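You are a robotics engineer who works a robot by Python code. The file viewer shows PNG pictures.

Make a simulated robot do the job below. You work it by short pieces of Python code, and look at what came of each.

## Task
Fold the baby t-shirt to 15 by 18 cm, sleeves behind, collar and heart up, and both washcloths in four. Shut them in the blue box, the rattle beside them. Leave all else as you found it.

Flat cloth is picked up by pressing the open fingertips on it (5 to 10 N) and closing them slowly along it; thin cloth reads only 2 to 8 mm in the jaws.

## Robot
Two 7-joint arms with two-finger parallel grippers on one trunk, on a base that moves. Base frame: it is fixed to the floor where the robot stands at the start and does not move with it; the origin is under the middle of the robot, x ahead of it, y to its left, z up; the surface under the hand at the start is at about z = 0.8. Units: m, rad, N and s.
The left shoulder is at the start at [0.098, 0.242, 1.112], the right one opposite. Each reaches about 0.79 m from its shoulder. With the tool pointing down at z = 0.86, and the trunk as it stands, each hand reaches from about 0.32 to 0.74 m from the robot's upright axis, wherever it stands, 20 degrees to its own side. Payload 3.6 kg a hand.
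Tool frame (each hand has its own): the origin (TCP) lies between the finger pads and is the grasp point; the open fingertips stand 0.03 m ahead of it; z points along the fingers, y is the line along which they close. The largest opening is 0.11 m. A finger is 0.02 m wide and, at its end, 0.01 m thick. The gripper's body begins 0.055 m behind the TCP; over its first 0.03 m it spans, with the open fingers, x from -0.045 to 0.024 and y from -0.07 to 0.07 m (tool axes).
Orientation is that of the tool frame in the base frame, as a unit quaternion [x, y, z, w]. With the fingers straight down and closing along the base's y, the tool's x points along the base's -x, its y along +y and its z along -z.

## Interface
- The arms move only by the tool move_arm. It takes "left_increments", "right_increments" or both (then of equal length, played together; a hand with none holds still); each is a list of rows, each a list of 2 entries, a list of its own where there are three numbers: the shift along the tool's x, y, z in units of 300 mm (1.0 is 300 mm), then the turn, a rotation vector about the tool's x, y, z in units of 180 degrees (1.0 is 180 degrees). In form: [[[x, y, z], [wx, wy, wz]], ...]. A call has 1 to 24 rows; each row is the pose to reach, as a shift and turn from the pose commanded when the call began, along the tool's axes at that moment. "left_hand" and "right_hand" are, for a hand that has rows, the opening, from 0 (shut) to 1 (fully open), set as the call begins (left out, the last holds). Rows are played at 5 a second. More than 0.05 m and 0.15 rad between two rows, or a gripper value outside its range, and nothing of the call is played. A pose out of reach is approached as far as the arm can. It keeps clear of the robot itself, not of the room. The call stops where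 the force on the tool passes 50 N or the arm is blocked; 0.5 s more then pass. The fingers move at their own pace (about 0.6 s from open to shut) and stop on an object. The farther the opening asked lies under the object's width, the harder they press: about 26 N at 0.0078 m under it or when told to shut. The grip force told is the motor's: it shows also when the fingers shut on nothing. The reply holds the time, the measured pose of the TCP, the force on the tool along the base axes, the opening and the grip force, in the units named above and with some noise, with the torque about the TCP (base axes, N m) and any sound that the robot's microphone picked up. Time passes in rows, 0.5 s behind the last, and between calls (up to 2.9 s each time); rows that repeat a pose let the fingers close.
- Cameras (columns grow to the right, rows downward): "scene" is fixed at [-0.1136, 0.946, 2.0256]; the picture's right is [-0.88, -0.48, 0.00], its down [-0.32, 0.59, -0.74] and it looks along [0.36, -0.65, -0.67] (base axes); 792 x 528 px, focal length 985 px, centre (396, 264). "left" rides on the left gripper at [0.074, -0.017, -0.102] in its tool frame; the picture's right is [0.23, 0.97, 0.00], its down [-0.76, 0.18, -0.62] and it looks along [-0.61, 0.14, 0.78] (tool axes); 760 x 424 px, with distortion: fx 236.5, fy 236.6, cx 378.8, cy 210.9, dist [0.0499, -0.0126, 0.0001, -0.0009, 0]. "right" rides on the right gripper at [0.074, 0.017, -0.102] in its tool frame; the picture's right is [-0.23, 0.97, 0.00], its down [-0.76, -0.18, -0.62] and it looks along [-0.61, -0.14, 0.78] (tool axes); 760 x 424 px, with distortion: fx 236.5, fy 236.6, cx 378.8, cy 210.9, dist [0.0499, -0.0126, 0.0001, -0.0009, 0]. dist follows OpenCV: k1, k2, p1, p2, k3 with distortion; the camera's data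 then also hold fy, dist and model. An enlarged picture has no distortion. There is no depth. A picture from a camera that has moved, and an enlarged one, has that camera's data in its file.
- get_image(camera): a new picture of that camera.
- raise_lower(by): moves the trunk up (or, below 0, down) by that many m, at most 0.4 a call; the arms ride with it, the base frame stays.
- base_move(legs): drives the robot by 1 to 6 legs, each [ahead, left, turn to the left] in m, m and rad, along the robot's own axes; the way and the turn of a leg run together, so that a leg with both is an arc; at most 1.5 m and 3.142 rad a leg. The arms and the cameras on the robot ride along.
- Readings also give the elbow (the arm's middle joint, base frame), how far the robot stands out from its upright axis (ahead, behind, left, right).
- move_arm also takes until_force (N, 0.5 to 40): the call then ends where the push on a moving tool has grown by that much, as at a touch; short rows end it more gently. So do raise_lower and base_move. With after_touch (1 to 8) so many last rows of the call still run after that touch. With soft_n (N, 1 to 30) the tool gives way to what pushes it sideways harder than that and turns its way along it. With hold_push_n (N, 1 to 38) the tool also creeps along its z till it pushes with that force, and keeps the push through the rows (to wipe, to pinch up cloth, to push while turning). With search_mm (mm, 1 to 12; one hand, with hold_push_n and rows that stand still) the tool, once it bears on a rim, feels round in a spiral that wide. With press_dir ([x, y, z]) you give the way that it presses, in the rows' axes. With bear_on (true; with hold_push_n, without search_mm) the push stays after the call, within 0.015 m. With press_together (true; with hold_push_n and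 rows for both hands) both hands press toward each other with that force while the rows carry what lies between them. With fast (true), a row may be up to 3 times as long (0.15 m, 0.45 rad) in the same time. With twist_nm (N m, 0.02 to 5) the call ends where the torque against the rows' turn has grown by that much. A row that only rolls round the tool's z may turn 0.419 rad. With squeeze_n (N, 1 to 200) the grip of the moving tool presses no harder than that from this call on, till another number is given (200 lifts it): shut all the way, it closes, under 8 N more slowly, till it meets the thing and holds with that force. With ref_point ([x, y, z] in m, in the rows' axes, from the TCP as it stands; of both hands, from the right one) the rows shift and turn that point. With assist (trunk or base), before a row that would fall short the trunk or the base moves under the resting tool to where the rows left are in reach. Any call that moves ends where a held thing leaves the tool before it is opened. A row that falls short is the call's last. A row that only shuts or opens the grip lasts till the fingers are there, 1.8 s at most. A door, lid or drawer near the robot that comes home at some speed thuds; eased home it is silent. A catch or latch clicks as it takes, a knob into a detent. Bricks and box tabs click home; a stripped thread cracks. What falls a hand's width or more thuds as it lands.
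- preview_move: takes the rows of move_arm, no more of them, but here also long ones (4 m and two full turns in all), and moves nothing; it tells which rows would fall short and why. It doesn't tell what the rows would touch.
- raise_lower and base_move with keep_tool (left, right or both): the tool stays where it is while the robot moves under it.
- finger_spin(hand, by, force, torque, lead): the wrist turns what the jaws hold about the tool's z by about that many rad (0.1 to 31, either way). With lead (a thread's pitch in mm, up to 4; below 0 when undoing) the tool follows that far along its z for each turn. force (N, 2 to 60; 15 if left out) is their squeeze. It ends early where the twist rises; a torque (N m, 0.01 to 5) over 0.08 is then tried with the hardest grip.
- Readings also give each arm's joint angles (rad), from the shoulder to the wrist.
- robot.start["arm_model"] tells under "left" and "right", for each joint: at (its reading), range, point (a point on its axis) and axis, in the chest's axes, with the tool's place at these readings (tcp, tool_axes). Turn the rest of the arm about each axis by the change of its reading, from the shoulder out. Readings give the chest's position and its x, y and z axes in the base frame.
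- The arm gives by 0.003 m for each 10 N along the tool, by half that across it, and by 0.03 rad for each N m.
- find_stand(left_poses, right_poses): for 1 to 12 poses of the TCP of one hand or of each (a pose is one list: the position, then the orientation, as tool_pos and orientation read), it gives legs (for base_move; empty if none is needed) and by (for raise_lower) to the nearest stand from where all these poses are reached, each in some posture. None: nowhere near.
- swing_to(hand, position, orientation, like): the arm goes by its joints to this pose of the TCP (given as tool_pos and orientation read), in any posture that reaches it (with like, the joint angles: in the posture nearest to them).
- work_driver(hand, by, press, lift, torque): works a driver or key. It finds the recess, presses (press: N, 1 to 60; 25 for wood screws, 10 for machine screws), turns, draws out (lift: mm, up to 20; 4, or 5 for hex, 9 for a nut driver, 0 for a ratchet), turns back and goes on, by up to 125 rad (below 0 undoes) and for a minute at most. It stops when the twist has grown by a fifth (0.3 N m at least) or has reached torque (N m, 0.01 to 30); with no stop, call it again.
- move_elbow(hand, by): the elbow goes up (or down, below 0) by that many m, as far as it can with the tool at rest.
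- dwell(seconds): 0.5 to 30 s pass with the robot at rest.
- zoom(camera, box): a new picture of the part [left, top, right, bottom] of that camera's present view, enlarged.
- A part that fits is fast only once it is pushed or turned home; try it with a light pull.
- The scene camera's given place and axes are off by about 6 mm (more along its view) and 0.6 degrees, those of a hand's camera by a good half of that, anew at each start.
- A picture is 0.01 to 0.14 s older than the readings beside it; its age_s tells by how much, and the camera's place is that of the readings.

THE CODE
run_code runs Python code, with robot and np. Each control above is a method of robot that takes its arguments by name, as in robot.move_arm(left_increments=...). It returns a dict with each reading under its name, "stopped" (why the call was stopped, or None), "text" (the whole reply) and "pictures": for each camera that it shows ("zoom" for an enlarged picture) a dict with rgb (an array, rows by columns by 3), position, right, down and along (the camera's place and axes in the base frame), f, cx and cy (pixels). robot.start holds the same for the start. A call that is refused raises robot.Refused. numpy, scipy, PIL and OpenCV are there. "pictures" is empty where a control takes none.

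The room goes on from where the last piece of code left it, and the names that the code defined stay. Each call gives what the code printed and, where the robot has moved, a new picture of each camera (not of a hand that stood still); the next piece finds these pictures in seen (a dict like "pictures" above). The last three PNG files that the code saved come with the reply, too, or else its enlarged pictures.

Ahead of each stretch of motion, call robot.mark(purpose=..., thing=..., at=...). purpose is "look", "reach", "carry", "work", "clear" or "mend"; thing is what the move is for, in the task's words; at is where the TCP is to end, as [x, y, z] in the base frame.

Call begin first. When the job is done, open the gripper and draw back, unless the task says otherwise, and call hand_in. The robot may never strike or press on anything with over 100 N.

Request:
begin()

```text
The code runs in /workdir/runs/start0.
clock: 0.0
left_tool_pos: [0.4784, 0.2164, 1.0241]
left_orientation: [0.001, 1.0, 0.003, -0.003]
left_wrist_force: [0.0, 0.0, 0.0]
left_wrist_torque: [0.0, 0.0, 0.0]
left_finger_gap: 0.11
left_grasp_force: 0.0
left_joint angles: [2.011, 0.836, -1.515, 1.908, 2.536, -2.154, 1.838]
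left_elbow: [0.3229, 0.4541, 1.164]
right_tool_pos: [0.3655, -0.1913, 1.0171]
right_orientation: [0.003, 1.0, 0.0, -0.003]
right_wrist_force: [0.0, 0.0, 0.0]
right_wrist_torque: [0.0, 0.0, 0.0]
right_finger_gap: 0.11
right_grasp_force: 0.1
right_joint angles: [1.885, 0.895, -1.295, 2.339, -2.065, 2.224, -2.445]
right_elbow: [0.313, -0.468, 1.1397]
trunk travel left (down, up): [-0.229, 0.534]
robot x, y, heading: [0.0002, 0.0001, -0.002]
stands out: [0.53, 0.27, 0.52, 0.53]
chest position: [0.0792, 0.0, 1.116]
chest axes: [[0.9758, 0.0, -0.2188], [0.0, 1.0, 0.0], [0.2188, 0.0, 0.9758]]
at 0 s; pictures: scene, right, left
```

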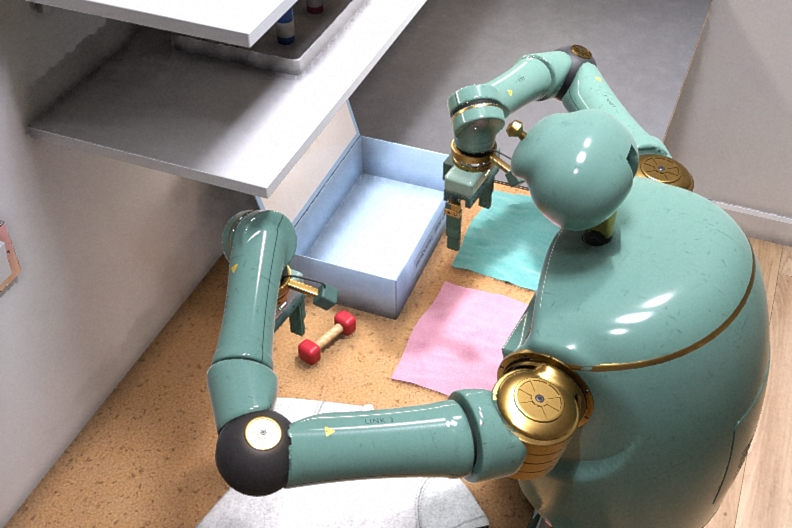

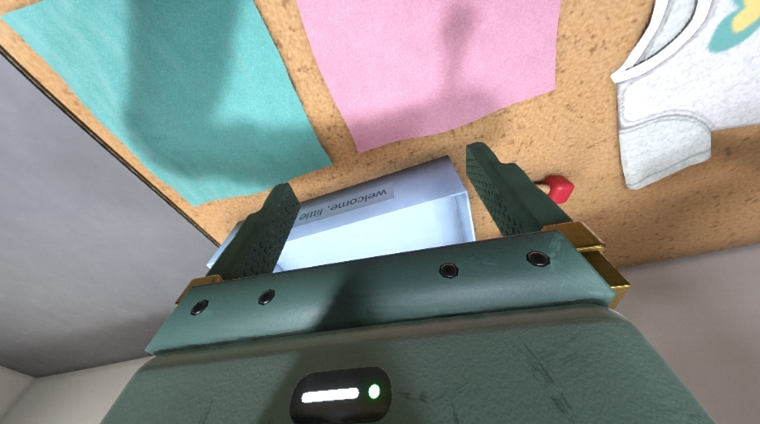

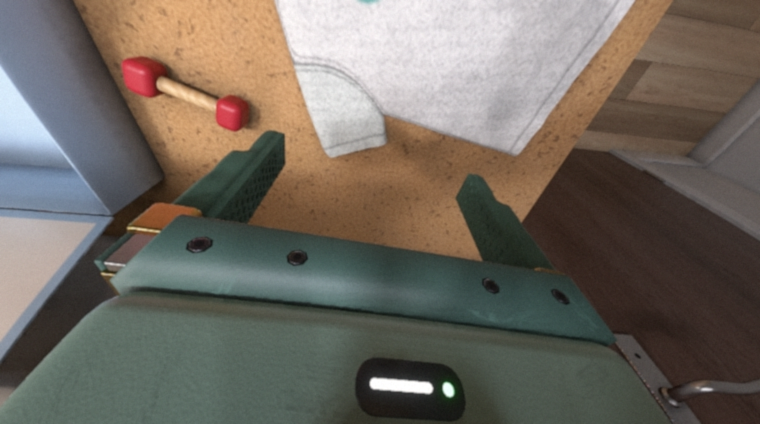

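```python
import numpy as np, cv2, json
from PIL import Image
s=robot.start
print(s.keys())
print(s['text'])
for k,v in s['pictures'].items():
    print(k,{a:(b if a!='rgb' else b.shape) for a,b in v.items()})
print(s['arm_model'])
print([m for m in dir(robot) if not m.startswith('_')])
z=robot.zoom(camera='scene',box=[200,80,560,320])
z=robot.zoom(camera='scene',box=[160,288,520,528])
```

```text
dict_keys(['stopped', 'text', 'clock', 'left_tool_pos', 'left_orientation', 'left_wrist_force', 'left_wrist_torque', 'left_finger_gap', 'left_grasp_force', 'left_joint angles', 'left_elbow', 'right_tool_pos', 'right_orientation', 'right_wrist_force', 'right_wrist_torque', 'right_finger_gap', 'right_grasp_force', 'right_joint angles', 'right_elbow', 'trunk travel left (down, up)', 'robot x, y, heading', 'stands out', 'chest position', 'chest axes', 'pictures', 'arm_model'])
clock: 0.0
left_tool_pos: [0.4784, 0.2164, 1.0241]
left_orientation: [0.001, 1.0, 0.003, -0.003]
left_wrist_force: [0.0, 0.0, 0.0]
left_wrist_torque: [0.0, 0.0, 0.0]
left_finger_gap: 0.11
left_grasp_force: 0.0
left_joint angles: [2.011, 0.836, -1.515, 1.908, 2.536, -2.154, 1.838]
left_elbow: [0.3229, 0.4541, 1.164]
right_tool_pos: [0.3655, -0.1913, 1.0171]
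right_orientation: [0.003, 1.0, 0.0, -0.003]
right_wrist_force: [0.0, 0.0, 0.0]
right_wrist_torque: [0.0, 0.0, 0.0]
right_finger_gap: 0.11
right_grasp_force: 0.1
right_joint angles: [1.885, 0.895, -1.295, 2.339, -2.065, 2.224, -2.445]
right_elbow: [0.313, -0.468, 1.1397]
trunk travel left (down, up): [-0.229, 0.534]
robot x, y, heading: [0.0002, 0.0001, -0.002]
stands out: [0.53, 0.27, 0.52, 0.53]
chest position: [0.0792, 0.0, 1.116]
chest axes: [[0.9758, 0.0, -0.2188], [0.0, 1.0, 0.0], [0.2188, 0.0, 0.9758]]
scene {'position': array([-0.1136,  0.946 ,  2.0256]), 'right': array([-0.8779, -0.4788,  0.    ]), 'down': array([-0.3194,  0.5858, -0.7448]), 'along': array([ 0.3566, -0.6539, -0.6672]), 'f': 985.3, 'cx': 396.0, 'cy': 264.0, 'age_s': 0.088, 'rgb': (528, 792, 3)}
right {'position': array([ 0.2921, -0.1751,  1.1194]), 'right': array([ 2.325e-01,  9.726e-01, -8.000e-04]), 'down': array([ 0.7657, -0.1826,  0.6168]), 'along': array([ 0.5997, -0.144 , -0.7872]), 'f': 236.5, 'cx': 378.8, 'cy': 210.9, 'fy': 236.6, 'dist': array([ 0.0499, -0.0126,  0.0001, -0.0009,  0.    ]), 'model': 'radial', 'age_s': 0.028, 'rgb': (424, 760, 3)}
left {'position': array([0.4038, 0.1986, 1.1264]), 'right': array([-0.2241,  0.9745,  0.0076]), 'down': array([0.7662, 0.1714, 0.6193]), 'along': array([ 0.6023,  0.1447, -0.7851]), 'f': 236.5, 'cx': 378.8, 'cy': 210.9, 'fy': 236.6, 'dist': array([ 0.0499, -0.0126,  0.0001, -0.0009,  0.    ]), 'model': 'radial', 'age_s': 0.041, 'rgb': (424, 760, 3)}
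{'left': {'at': [2.01044, 0.83671, -1.51477, 1.90677, 2.53527, -2.15443, 1.83801], 'range': [[-1.15192, 2.96706], [-0.40143, 2.56563], [-2.56563, 2.56563], [0.03491, 2.51327], [-2.86234, 2.86234], [-2.86234, 2.86234], [-3.00197, 3.00197]], 'point': [[0.0193, 0.1737, 0.0002], [0.0193, 0.2417, 0.0002], [0.076, 0.3112, 0.0269], [0.2273, 0.4538, 0.0999], [0.288, 0.3871, 0.1345], [0.3685, 0.2155, 0.1838], [0.3802, 0.2158, 0.1301]], 'axis': [[0.0, -1.0, 0.0], [-0.4261, 0.0, 0.9047], [-0.6061, -0.7424, -0.2855], [0.463, -0.0375, -0.8856], [-0.4108, 0.8763, -0.2518], [-0.9225, 0.2279, 0.3116], [-0.2136, -0.0054, 0.9769]], 'slides': [False, False, False, False, False, False, False], 'tcp': [0.409, 0.2165, -0.0018], 'tool_axes': [[-0.9769, 0.0024, -0.2135], [0.0012, 1.0, 0.0058], [0.2136, 0.0054, -0.9769]]}, 'right': {'at': [1.88565, 0.89588, -1.29556, 2.33839, -2.0649, 2.2232, -2.44556], 'range': [[-1.15192, 2.96706], [-0.40143, 2.56563], [-2.56563, 2.56563], [0.03491, 2.51327], [-2.86234, 2.86234], [-2.86234, 2.86234], [-3.00197, 3.00197]], 'point': [[0.0193, -0.1737, 0.0002], [0.0193, -0.2417, 0.0002], [0.0749, -0.3148, 0.0183], [0.223, -0.4678, 0.0749], [0.252, -0.3822, 0.1092], [0.26, -0.1912, 0.1521], [0.2717, -0.1912, 0.0983]], 'axis': [[0.0, -1.0, 0.0], [0.3102, 0.0, -0.9507], [0.594, -0.7808, 0.1938], [-0.5002, -0.1698, 0.8491], [0.041, 0.9749, 0.2191], [-0.4334, 0.6674, -0.6056], [0.212, 0.0003, -0.9773]], 'slides': [False, False, False, False, False, False, False], 'tcp': [0.3003, -0.1912, -0.0336], 'tool_axes': [[-0.9773, 0.0049, -0.212], [0.0047, 1.0, 0.0013], [0.212, 0.0003, -0.9773]]}}
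['Refused', 'start']
at 0 s; pictures: 002_zoom.png, 003_zoom.png
```

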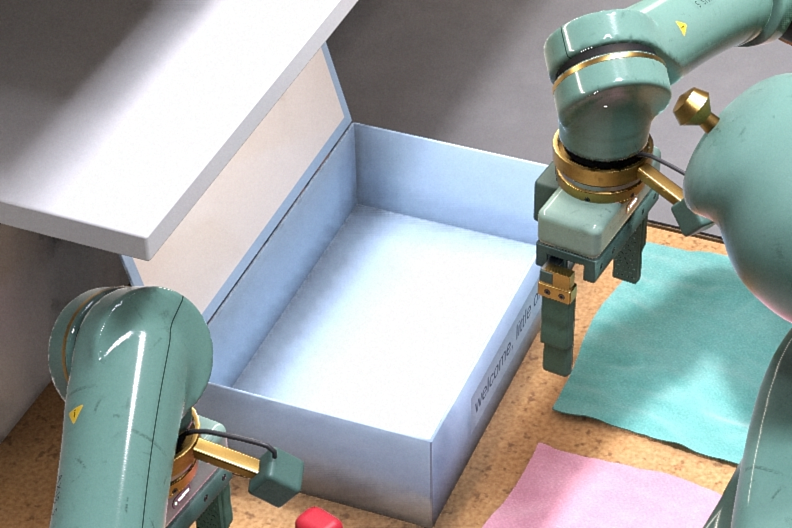

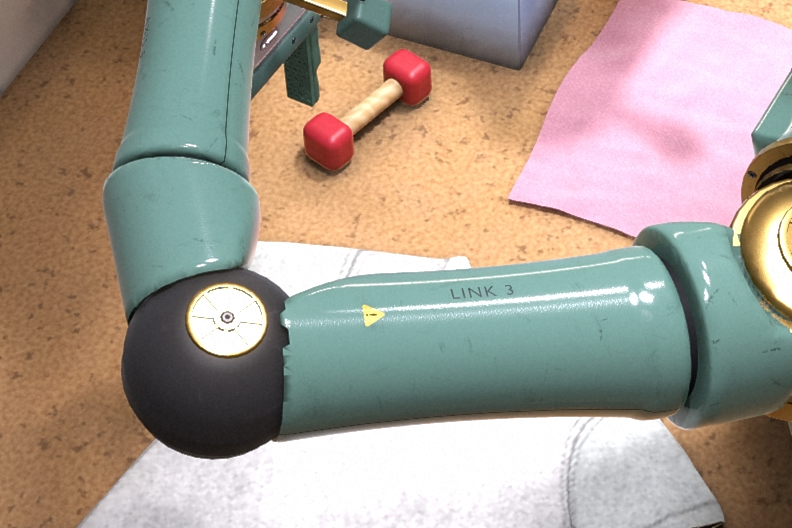

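```python
from scipy.spatial.transform import Rotation as Rot
def proj(cam,P):
    P=np.asarray(P,float); d=P-cam['position']
    x=d@cam['right']; y=d@cam['down']; z=d@cam['along']
    z=np.where(z<1e-3,np.nan,z)
    a=x/z;b=y/z
    if 'dist' in cam and cam.get('dist') is not None:
        k1,k2,p1,p2,k3=cam['dist']; r2=a*a+b*b
        r2=np.where(r2>4.5,np.nan,r2)
        rad=1+k1*r2+k2*r2*r2+k3*r2**3
        a,b=a*rad+2*p1*a*b+p2*(r2+2*a*a), b*rad+p1*(r2+2*b*b)+2*p2*a*b
    return np.stack([cam['cx']+cam['f']*a, cam['cy']+cam.get('fy',cam['f'])*b],-1)
def ray(cam,u,v):
    a=(u-cam['cx'])/cam['f']; b=(v-cam['cy'])/cam.get('fy',cam['f'])
    if 'dist' in cam and cam.get('dist') is not None:
        k1,k2,p1,p2,k3=cam['dist']; a0,b0=a,b
        for i in range(40):
            r2=a*a+b*b; rad=1+k1*r2+k2*r2*r2+k3*r2**3
            a=(a0-(2*p1*a*b+p2*(r2+2*a*a)))/rad; b=(b0-(p1*(r2+2*b*b)+2*p2*a*b))/rad
    d=a*cam['right']+b*cam['down']+cam['along']
    return d/np.linalg.norm(d)
def hit(cam,u,v,z=0.8):
    d=ray(cam,u,v); t=(z-cam['position'][2])/d[2]
    return cam['position']+t*d
def tri(*obs):
    A=np.zeros((3,3));b=np.zeros(3)
    for cam,u,v in obs:
        d=ray(cam,u,v);M=np.eye(3)-np.outer(d,d);A+=M;b+=M@cam['position']
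    p=np.linalg.solve(A,b)
    res=[np.linalg.norm(np.cross(p-c['position'],ray(c,u,v))) for c,u,v in obs]
    return p,np.round(res,4)
def ortho(cam,xr=(0.1,0.9),yr=(-0.6,0.8),z=0.8,res=0.00125,grid=0.05,name=None):
    # image: up = +x, left = +y
    xs=np.arange(xr[1],xr[0],-res); ys=np.arange(yr[1],yr[0],-res)
    X,Y=np.meshgrid(xs,ys,indexing='ij')
    uv=proj(cam,np.stack([X,Y,np.full_like(X,z)],-1))
    uv=np.nan_to_num(uv,nan=-100).astype(np.float32)
    im=cv2.remap(np.ascontiguousarray(cam['rgb']),uv[...,0],uv[...,1],cv2.INTER_CUBIC)
    if grid:
        ov=im.copy()
        for x in np.arange(np.ceil(xr[0]/grid)*grid,xr[1]+1e-6,grid):
            r=int(round((xr[1]-x)/res)); cv2.line(ov,(0,r),(im.shape[1],r),(0,0,255),1)
        for y in np.arange(np.ceil(yr[0]/grid)*grid,yr[1]+1e-6,grid):
            c=int(round((yr[1]-y)/res)); cv2.line(ov,(c,0),(c,im.shape[0]),(0,0,255),1)
        im=cv2.addWeighted(ov,0.3,im,0.7,0)
        for x in np.arange(np.ceil(xr[0]/grid)*grid,xr[1]+1e-6,grid):
            r=int(round((xr[1]-x)/res)); cv2.putText(im,'%.2f'%x,(0,r+4),0,0.38,(255,255,0),1)
        for y in np.arange(np.ceil(yr[0]/grid)*grid,yr[1]+1e-6,grid):
            c=int(round((yr[1]-y)/res)); cv2.putText(im,'%.2f'%y,(c-15,10),0,0.35,(255,255,0),1)
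    if name: Image.fromarray(im).save(name)
    return im
P0=s['pictures']
for k in P0: ortho(P0[k],name='o_%s.png'%k)
```

```text
at 0 s; pictures: o_scene.png, o_right.png, o_left.png
```

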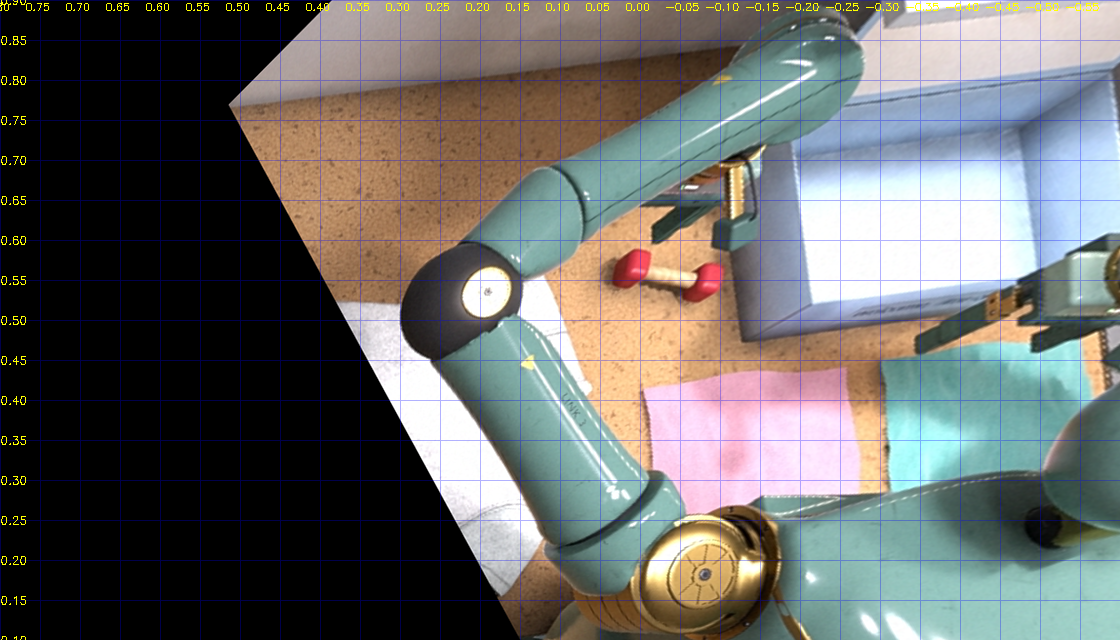

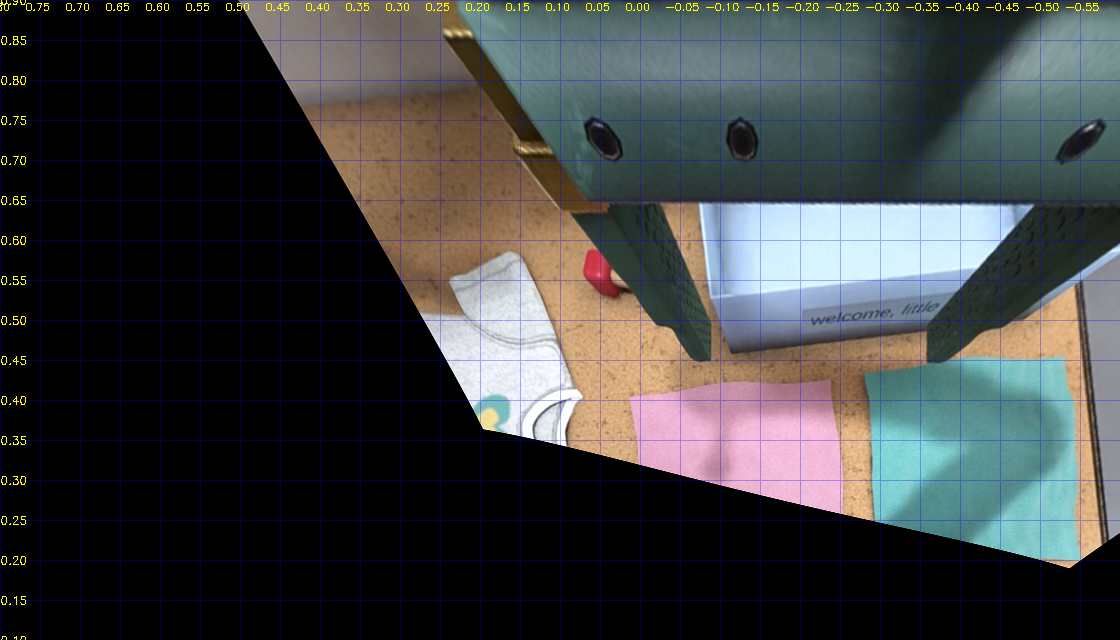

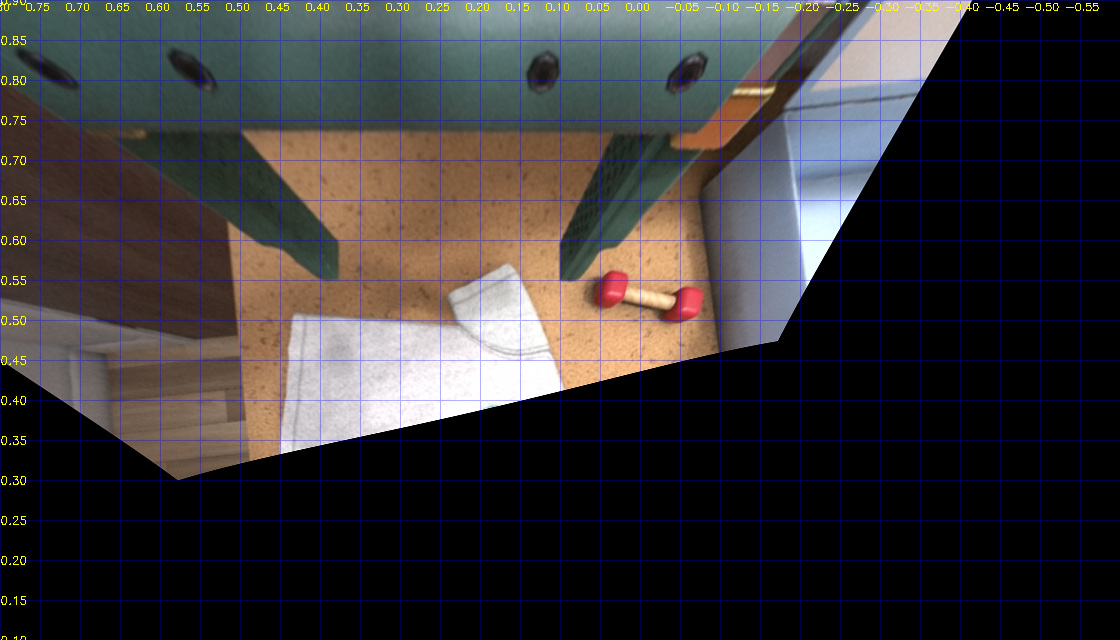

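```python
import time
np.set_printoptions(precision=4,suppress=True)
S,R,L=P0['scene'],P0['right'],P0['left']
print('pink corner',tri((S,391,378),(R,555,90)))
print('pink corner2',tri((S,446,282),(R,358,152)))
print('teal corner',tri((S,452,266),(R,333,163)))
print('sleeve',tri((R,628,189),(L,331,157)))
print('armpit',tri((R,711,131),(L,385,115)))
print('box bottom FL',tri((S,396,319),(R,450,155)))
print('box top FL',tri((S,395.5,281),(R,469,194)))
# wall plane
a=hit(S,2,515);b=hit(S,220,256);print(a,b)
d=(a-b)[:2];d/=np.linalg.norm(d);n=np.array([d[1],-d[0],0]);print(n,np.degrees(np.arctan2(n[1],n[0])))
def hitplane(cam,u,v,p,n):
    r=ray(cam,u,v);t=((p-cam['position'])@n)/(r@n);return cam['position']+t*r
q=hitplane(S,29,127,a,n);print('shelf back',q)
print('shelf front corner',hit(S,268,189,q[2]),hit(S,420,2,q[2]))
z=robot.zoom(camera='scene',box=[0,0,396,264])
z=robot.zoom(camera='right',box=[560,0,760,112])
z=robot.zoom(camera='left',box=[270,0,640,206])
```

```text
pink corner (array([0.4041, 0.0078, 0.8136]), array([0.0034, 0.0034]))
pink corner2 (array([ 0.4222, -0.2338,  0.8204]), array([0.0058, 0.0058]))
teal corner (array([ 0.4278, -0.2704,  0.8268]), array([0.0066, 0.0066]))
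sleeve (array([0.5851, 0.1631, 0.7874]), array([0.0075, 0.0075]))
armpit (array([0.504 , 0.2291, 0.793 ]), array([0.0074, 0.0074]))
box bottom FL (array([ 0.4587, -0.1127,  0.8147]), array([0.0058, 0.0058]))
box top FL (array([ 0.462 , -0.1133,  0.9032]), array([0.0042, 0.0042]))
[0.7821 0.498  0.8   ] [ 0.8429 -0.1164  0.8   ]
[0.9951 0.0985 0.    ] 5.65230963884394
shelf back [0.8075 0.2412 1.3124]
shelf front corner [0.4646 0.2027 1.3124] [ 0.5251 -0.3025  1.3124]
at 0 s; pictures: 004_zoom.png, 005_zoom.png, 006_zoom.png
```

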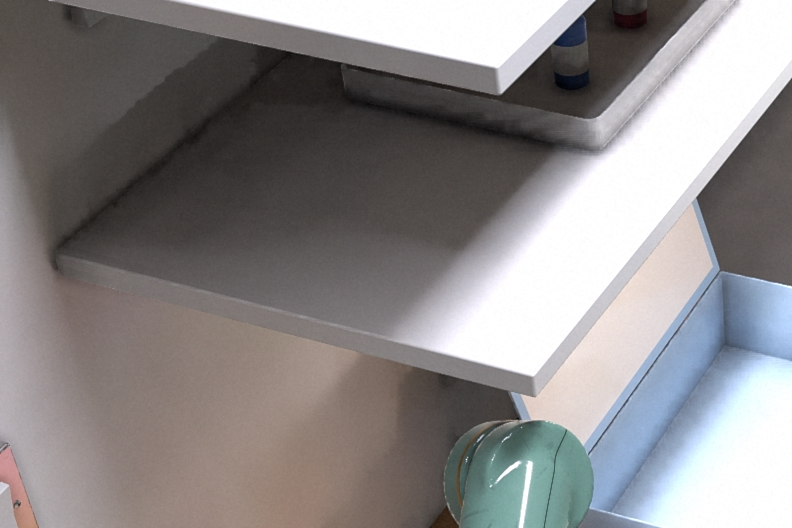

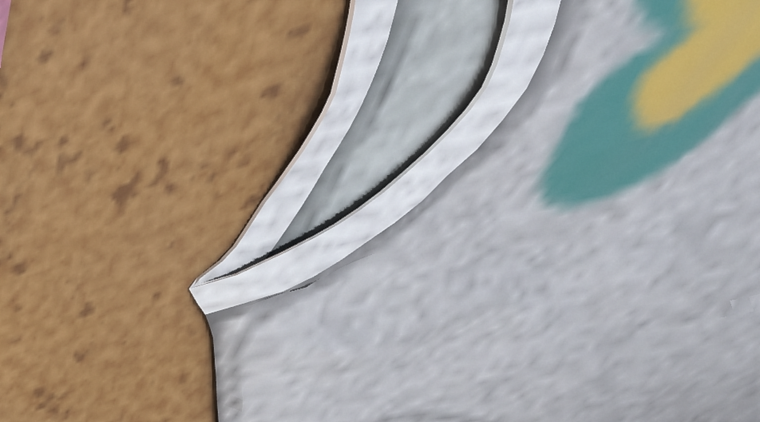

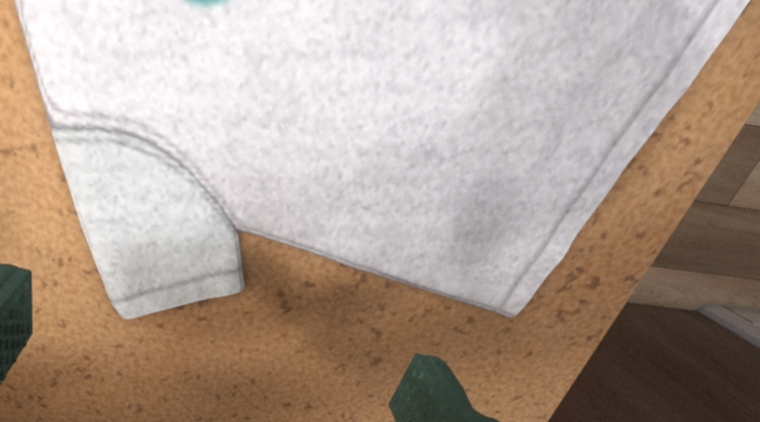

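```python
robot.mark(purpose='reach',thing='baby t-shirt',at=[0.32,0.47,1.02])
t0=time.time()
r=robot.base_move(legs=[[-0.17,0.26,0.0]])
print(r['text'],time.time()-t0)
```

```text
clock: 2.5
left_tool_pos: [0.3142, 0.4713, 1.024]
left_orientation: [0.005, 1.0, 0.003, -0.004]
left_wrist_force: [0.2, 0.0, -0.1]
left_wrist_torque: [-0.01, 0.01, 0.02]
left_finger_gap: 0.11
left_grasp_force: 0.1
left_joint angles: [2.011, 0.836, -1.515, 1.906, 2.536, -2.155, 1.838]
left_elbow: [0.16, 0.7111, 1.164]
right_tool_pos: [0.1977, 0.0647, 1.0167]
right_orientation: [0.006, 1.0, 0.0, -0.004]
right_wrist_force: [0.4, 0.0, 0.0]
right_wrist_torque: [0.0, 0.04, 0.01]
right_finger_gap: 0.11
right_grasp_force: 0.2
right_joint angles: [1.885, 0.895, -1.297, 2.339, -2.065, 2.224, -2.445]
right_elbow: [0.1429, -0.211, 1.1398]
trunk travel left (down, up): [-0.229, 0.534]
robot x, y, heading: [-0.1661, 0.2616, -0.01]
stands out: [0.54, 0.32, 0.52, 0.54]
chest position: [-0.0868, 0.2579, 1.1157]
chest axes: [[0.9756, -0.0076, -0.2195], [0.008, 1.0, 0.0007], [0.2195, -0.0024, 0.9756]] 1.6409106254577637
at 3 s; pictures: scene, right, left
```

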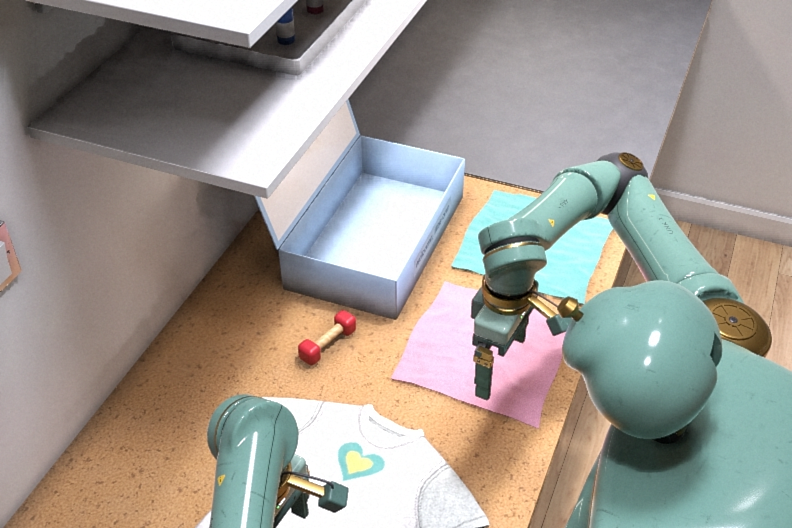

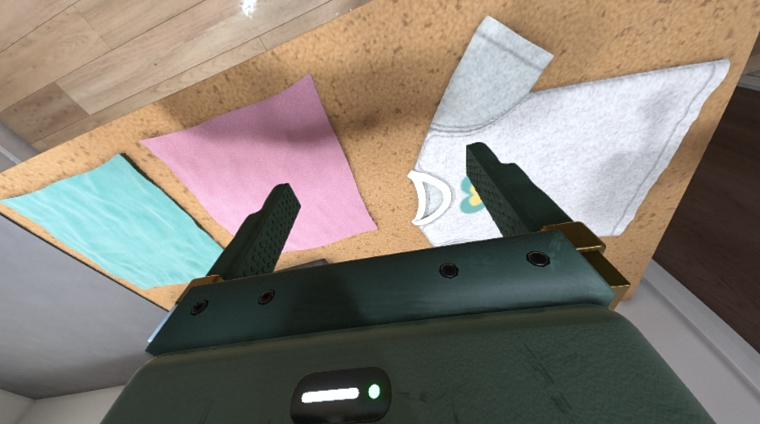

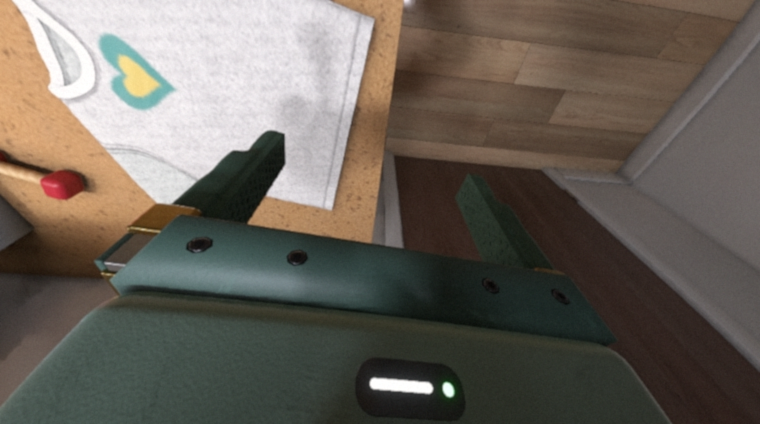

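```python
P1=dict(seen)
for k in P1: ortho(P1[k],xr=(0.05,0.75),yr=(-0.6,0.6),res=0.001,name='o_%s.png'%k)
for k,v in P1.items(): print(k,v['position'],v['along'])
```

```text
scene [-0.1136  0.946   2.0256] [ 0.3566 -0.6539 -0.6672]
right [0.1247 0.0813 1.119 ] [ 0.5978 -0.1485 -0.7878]
left [0.2394 0.4541 1.1265] [ 0.6026  0.1402 -0.7856]
at 3 s; pictures: o_scene.png, o_right.png, o_left.png
```

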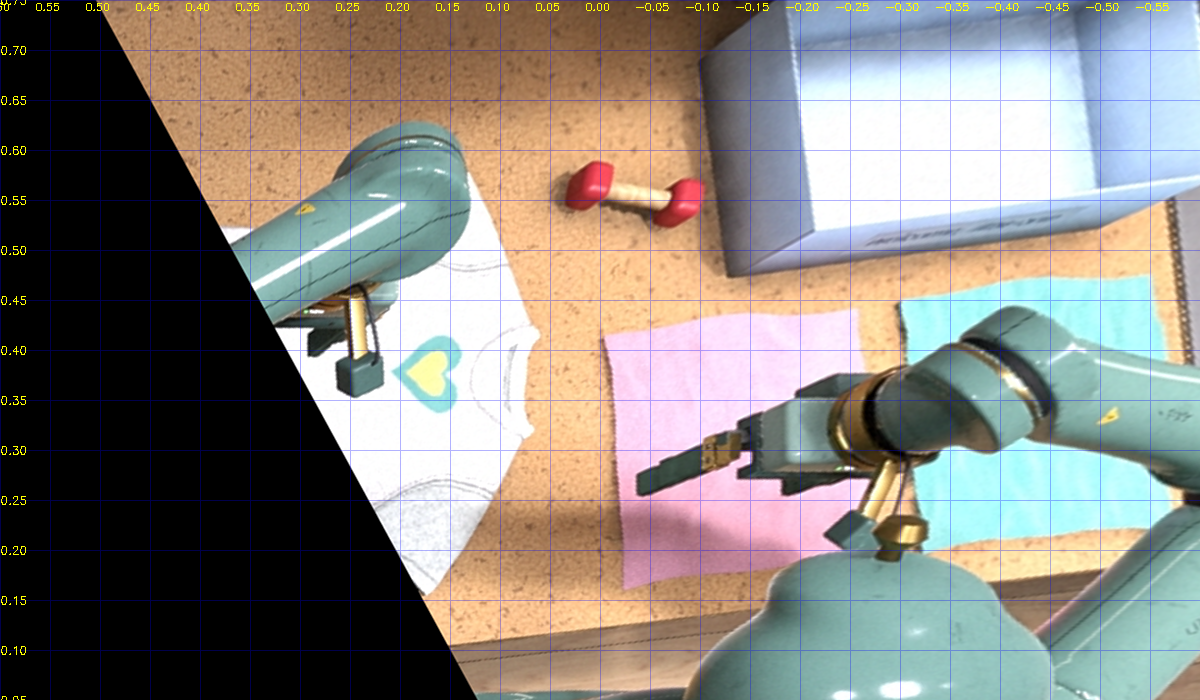

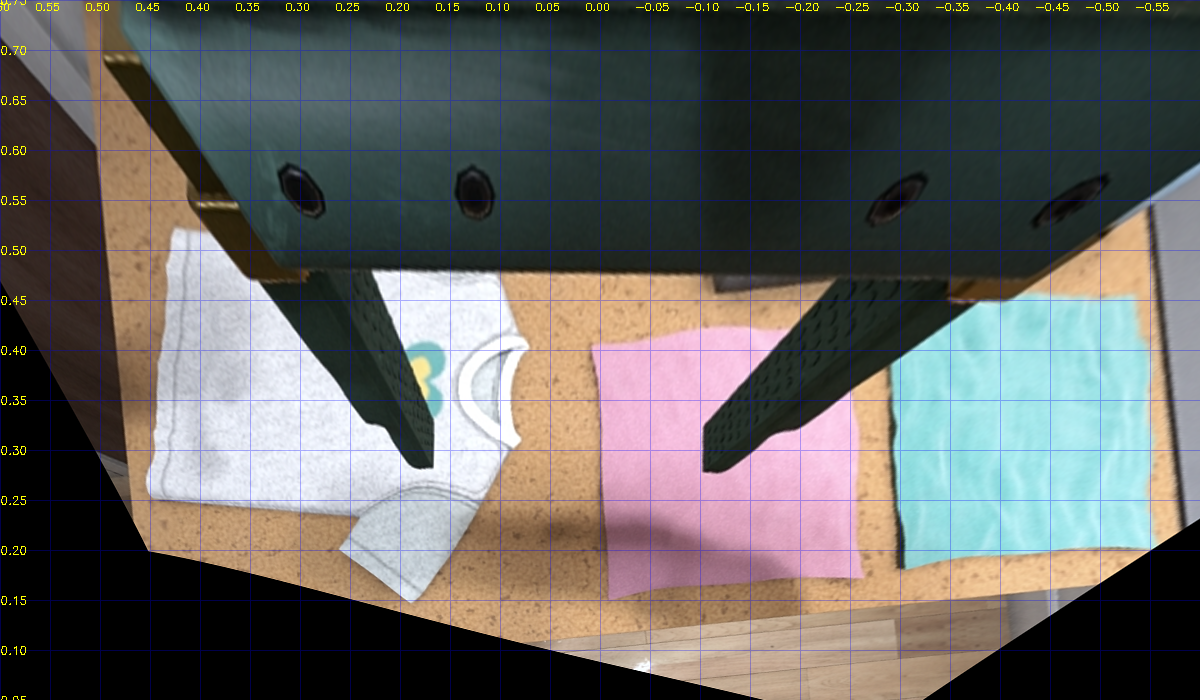

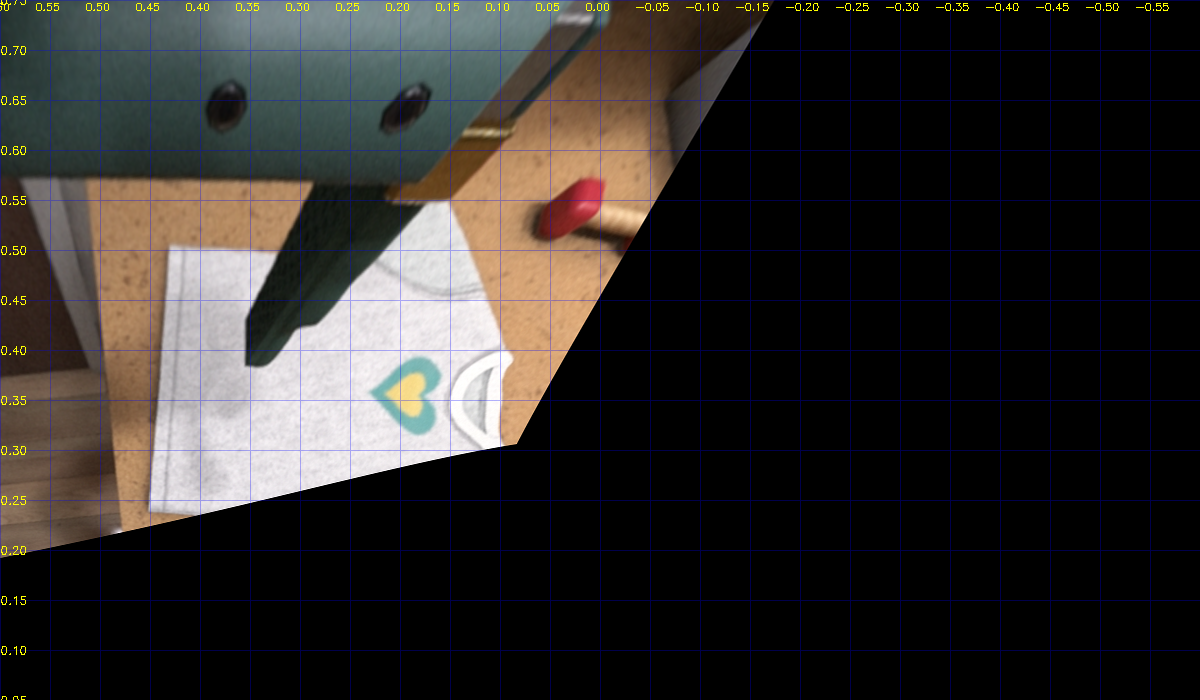

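```python
from scipy.optimize import least_squares
CAL={'scene':np.zeros(6),'left':np.zeros(6),'right':np.zeros(6)}
def adj(cam,d):
    c=dict(cam);M=np.stack([cam['right'],cam['down'],cam['along']],1)
    U,_,Vt=np.linalg.svd(M);M=U@Vt
    c['position']=cam['position']+M@d[:3]
    M2=M@Rot.from_rotvec(d[3:]).as_matrix()
    c['right'],c['down'],c['along']=M2[:,0],M2[:,1],M2[:,2]
    return c
def C(name,pics=None):
    pics=pics or seen
    return adj(pics[name],CAL[name])
XR=(0.05,0.85);YR=(-0.6,0.55);RES=0.001
def corkmask(im):
    h=cv2.cvtColor(cv2.GaussianBlur(im,(0,0),2),cv2.COLOR_RGB2HSV)
    return ((h[...,0]>8)&(h[...,0]<22)&(h[...,1]>75)&(h[...,2]>70))
def prep(cam,z):
    im=ortho(cam,XR,YR,z,RES,grid=0)
    g=cv2.cvtColor(im,cv2.COLOR_RGB2GRAY).astype(np.float32)
    g=np.log(g+10)
    g=cv2.GaussianBlur(g,(0,0),1.5)-cv2.GaussianBlur(g,(0,0),6)
    return g,corkmask(im)
def matches(ca,cb,z,w=22,sr=28,th=0.55,step=16):
    ga,ma=prep(ca,z);gb,mb=prep(cb,z);out=[]
    H,W=ga.shape
    for r in range(w+sr,H-w-sr,step):
        for c in range(w+sr,W-w-sr,step):
            if ma[r-w:r+w,c-w:c+w].mean()<0.99 or mb[r-w:r+w,c-w:c+w].mean()<0.7: continue
            m=cv2.matchTemplate(gb[r-w-sr:r+w+sr,c-w-sr:c+w+sr],ga[r-w:r+w,c-w:c+w],cv2.TM_CCOEFF_NORMED)
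            _,mx,_,(j,i)=cv2.minMaxLoc(m)
            if mx<th or i in(0,2*sr) or j in (0,2*sr): continue
            m2=m.copy();m2[max(0,i-5):i+6,max(0,j-5):j+6]=-1
            if m2.max()>mx-0.15: continue
            di=0.5*(m[i-1,j]-m[i+1,j])/(m[i-1,j]-2*mx+m[i+1,j]);dj=0.5*(m[i,j-1]-m[i,j+1])/(m[i,j-1]-2*mx+m[i,j+1])
            pa=np.array([XR[1]-r*RES,YR[1]-c*RES,z]);pb=np.array([XR[1]-(r+i+di-sr)*RES,YR[1]-(c+j+dj-sr)*RES,z])
            out.append((proj(ca,pa),proj(cb,pb),pa,pb-pa))
    return out
views=[('scene',P1['scene']),('left',P0['left']),('right',P0['right']),('left',P1['left']),('right',P1['right'])]
OBS=[]
def addobs(i,j,z=0.8,**k):
    m=matches(adj(views[i][1],CAL[views[i][0]]),adj(views[j][1],CAL[views[j][0]]),z,**k)
    if m:
        print(i,j,len(m),np.median([x[3] for x in m],0),np.std([x[3] for x in m],0))
        OBS.append((i,j,np.array([x[0] for x in m]),np.array([x[1] for x in m])))
for i in range(5):
    for j in range(i+1,5): addobs(i,j,w=16,step=12)
def rays(cam,uv):
    a=(uv[:,0]-cam['cx'])/cam['f']; b=(uv[:,1]-cam['cy'])/cam.get('fy',cam['f'])
    if cam.get('dist') is not None:
        k1,k2,p1,p2,k3=cam['dist']; a0,b0=a,b
        for i in range(20):
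            r2=a*a+b*b; rad=1+k1*r2+k2*r2*r2
            a,b=(a0-(2*p1*a*b+p2*(r2+2*a*a)))/rad,(b0-(p1*(r2+2*b*b)+2*p2*a*b))/rad
    return a[:,None]*cam['right']+b[:,None]*cam['down']+cam['along']
def hits(cam,uv,z):
    d=rays(cam,np.atleast_2d(np.array(uv,float)));return cam['position']+d*((z-cam['position'][2])/d[:,2])[:,None]
def solve(zprior=(0.8,0.01)):
    nv=len(views)
    def f(x):
        cal={'scene':x[0:6],'left':x[6:12],'right':x[12:18]};z=x[18];pv=x[19:].reshape(nv,6)
        cams=[adj(v,cal[n]+pv[k]) for k,(n,v) in enumerate(views)]
        res=[]
        for i,j,ua,ub in OBS:
            e=((hits(cams[i],ua,z)-hits(cams[j],ub,z))[:,:2]/0.001).ravel()
            e=np.sign(e)*np.sqrt(np.log1p(e*e))
            res.append(e*min(1,np.sqrt(25/len(ua))))
        res+= [x[0:3]/0.007,x[3:6]/0.01,x[6:9]/0.004,x[9:12]/0.006,x[12:15]/0.004,x[15:18]/0.006,[(z-zprior[0])/zprior[1]],(pv[:,:3]/0.0015).ravel(),(pv[:,3:]/0.002).ravel()]
        return np.concatenate(res)
    x0=np.concatenate([CAL['scene'],CAL['left'],CAL['right'],[zprior[0]],np.zeros(6*nv)])
    o=least_squares(f,x0,x_scale=0.003);x=o.x
    print(x[:18].reshape(3,6),x[18],'\n',x[19:].reshape(nv,6),o.cost)
    return x
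x=solve()
```

```text
0 1 277 [-0.0235  0.0135  0.    ] [0.0022 0.0043 0.    ]
0 2 300 [-0.0109  0.0023  0.    ] [0.0021 0.0052 0.    ]
0 3 23 [-0.0245  0.0247  0.    ] [0.0124 0.0186 0.    ]
0 4 185 [-0.0102  0.0121  0.    ] [0.0028 0.0017 0.    ]
1 2 214 [ 0.0134 -0.0117  0.    ] [0.0012 0.0007 0.    ]
1 3 95 [-0.0053  0.0046  0.    ] [0.0039 0.0046 0.    ]
1 4 36 [ 0.0093 -0.0097  0.    ] [0.0029 0.0054 0.    ]
2 3 35 [-0.0163  0.0188  0.    ] [0.0009 0.0006 0.    ]
2 4 42 [-0.0023 -0.0003  0.    ] [0.0002 0.0003 0.    ]
3 4 30 [ 0.0138 -0.0121  0.    ] [0.0008 0.0025 0.    ]
[[-0.0011  0.0059  0.001  -0.0059  0.0044  0.008 ]
 [-0.0042  0.0029 -0.0005 -0.0095 -0.0027 -0.006 ]
 [ 0.0019 -0.0027 -0.0017 -0.0013  0.005  -0.0038]] 0.798785699288488 
 [[-0.      0.0003  0.     -0.0002  0.0002  0.0003]
 [-0.0006  0.0001 -0.0003 -0.0008  0.0004 -0.0002]
 [-0.     -0.0003 -0.0002 -0.0004  0.0003 -0.0001]
 [-0.      0.0003  0.0003 -0.0003 -0.0007 -0.0004]
 [ 0.0003 -0.0001 -0.0001  0.0002  0.0002 -0.0003]] 91.80213278769618
at 3 s; pictures: none, as the robot has not moved
```

```python
CAL={'scene':x[0:6].copy(),'left':x[6:12].copy(),'right':x[12:18].copy()};ZT=0.799
ims=[ortho(C(n,P),xr=(0.1,0.62),yr=(0.0,0.52),z=0.804,res=0.001) for n,P in [('right',P1),('left',P1),('left',P0),('scene',P1)]]
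Image.fromarray(np.vstack([np.hstack(ims[:2]),np.hstack(ims[2:])])).save('a.png')
Rc,Lc,L0,Sc=C('right',P1),C('left',P1),C('left',P0),C('scene',P1)
for n,c,u,v in [('near sleeve top',Rc,488,15),('near sleeve bot',Rc,553,56),('near armpit',Rc,530,92),('near hem',Rc,729,59),('near hem L',Lc,375,18),('far hem',Lc,333,210),('far hem0',L0,517,156),('far armpit',L0,385,115),('far sleeve bot',L0,387,144),('far sleeve top',L0,331,157),('collar near',Rc,408,172),('collar far',Rc,415,227),('heart tip',Lc,174,88)]:
    print(n,hit(c,u,v,0.804))
z1=robot.zoom(camera='right',box=[440,0,760,178])
z2=robot.zoom(camera='left',box=[0,0,200,112])
```

```text
near sleeve top [0.1445 0.192  0.804 ]
near sleeve bot [0.1976 0.2622 0.804 ]
near armpit [0.2293 0.2439 0.804 ]
near hem [0.247  0.4486 0.804 ]
near hem L [0.2445 0.4479 0.804 ]
far hem [0.5118 0.4297 0.804 ]
far hem0 [0.5145 0.4288 0.804 ]
far armpit [0.5007 0.2259 0.804 ]
far sleeve bot [0.5386 0.2384 0.804 ]
far sleeve top [0.577  0.1626 0.804 ]
collar near [0.3003 0.0862 0.804 ]
collar far [0.4126 0.0806 0.804 ]
heart tip [0.3643 0.2254 0.804 ]
at 3 s; pictures: a.png
```

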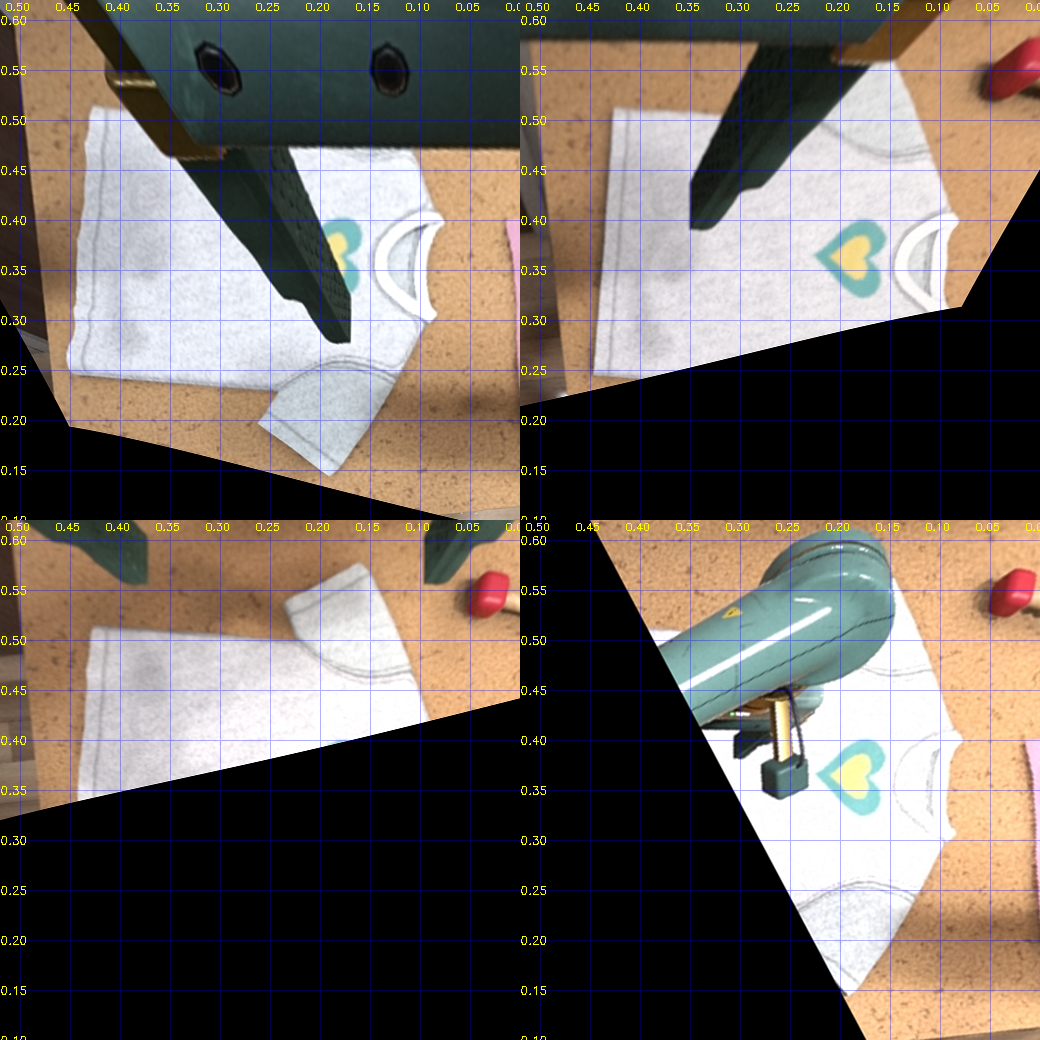

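```python
z1=robot.zoom(camera='right',box=[440,0,620,100])
z2=robot.zoom(camera='left',box=[10,0,190,110])
z3=robot.zoom(camera='right',box=[130,60,400,230])
```

```text
at 3 s; pictures: 011_zoom.png, 012_zoom.png, 013_zoom.png
```

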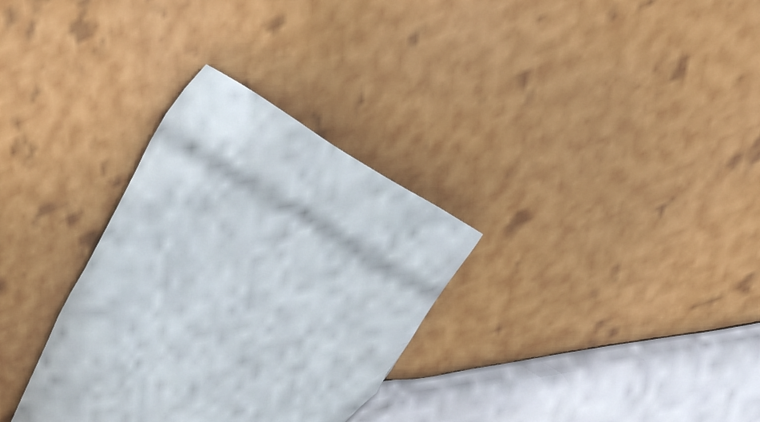

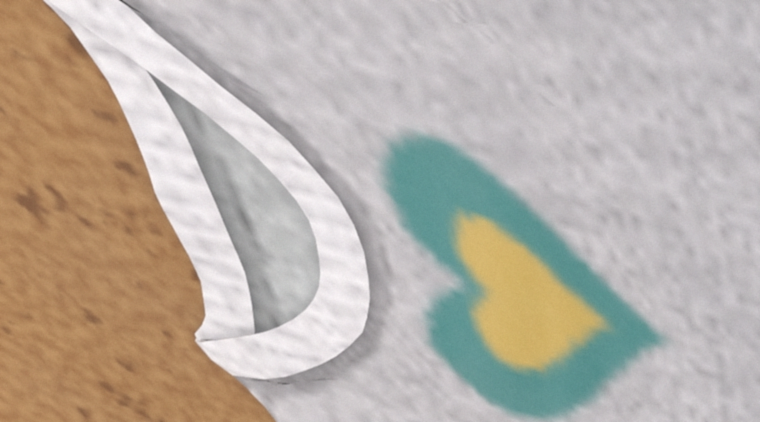

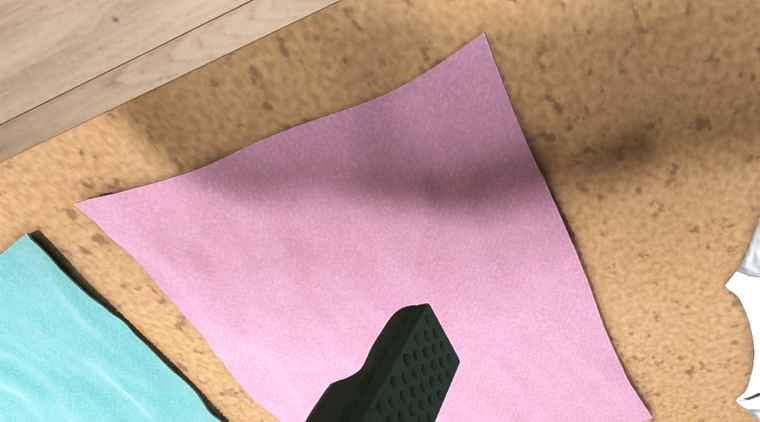

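```python
Sc=C('scene',P1)
a=hit(Sc,2,515,ZT);b=hit(Sc,220,256,ZT);print('wall',a,b)
f1=hit(Sc,529,527,ZT);f2=hit(Sc,585,385,ZT);print('front',f1,f2)
print('front R',hit(Rc,0,173,ZT),hit(Rc,378,0,ZT), 'left edge',hit(Lc,403,0,ZT),hit(Lc,373,243,ZT))
d=(a-b)[:2];d/=np.linalg.norm(d);n=np.array([d[1],-d[0],0]);print(n,np.degrees(np.arctan2(n[1],n[0])))
q=hitplane(Sc,29,127,a,n);print('shelf back',q)
print('shelf front corner',hit(Sc,268,189,q[2]),hit(Sc,420,2,q[2]))
z4=robot.zoom(camera='scene',box=[230,90,500,330])
print({k:v for k,v in z4['pictures']['zoom'].items() if k!='rgb'},z4['pictures']['zoom']['rgb'].shape)
```

```text
wall [0.7723 0.5044 0.799 ] [ 0.8245 -0.1035  0.799 ]
front [0.0935 0.166  0.799 ] [ 0.1149 -0.1232  0.799 ]
front R [ 0.1676 -0.494   0.799 ] [0.1069 0.0872 0.799 ] left edge [0.2248 0.473  0.799 ] [0.5833 0.516  0.799 ]
[0.9963 0.0854 0.    ] 4.901792484623054
shelf back [0.7945 0.2463 1.3076]
shelf front corner [0.4534 0.2112 1.3076] [ 0.5063 -0.2852  1.3076]
{'position': array([-0.1136,  0.946 ,  2.0256]), 'right': array([-0.8779, -0.4788,  0.    ]), 'down': array([-0.3194,  0.5858, -0.7448]), 'along': array([ 0.3566, -0.6539, -0.6672]), 'f': 2167.6, 'cx': 464.2, 'cy': 382.8, 'age_s': 0.082} (528, 792, 3)
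at 3 s; pictures: 014_zoom.png
```

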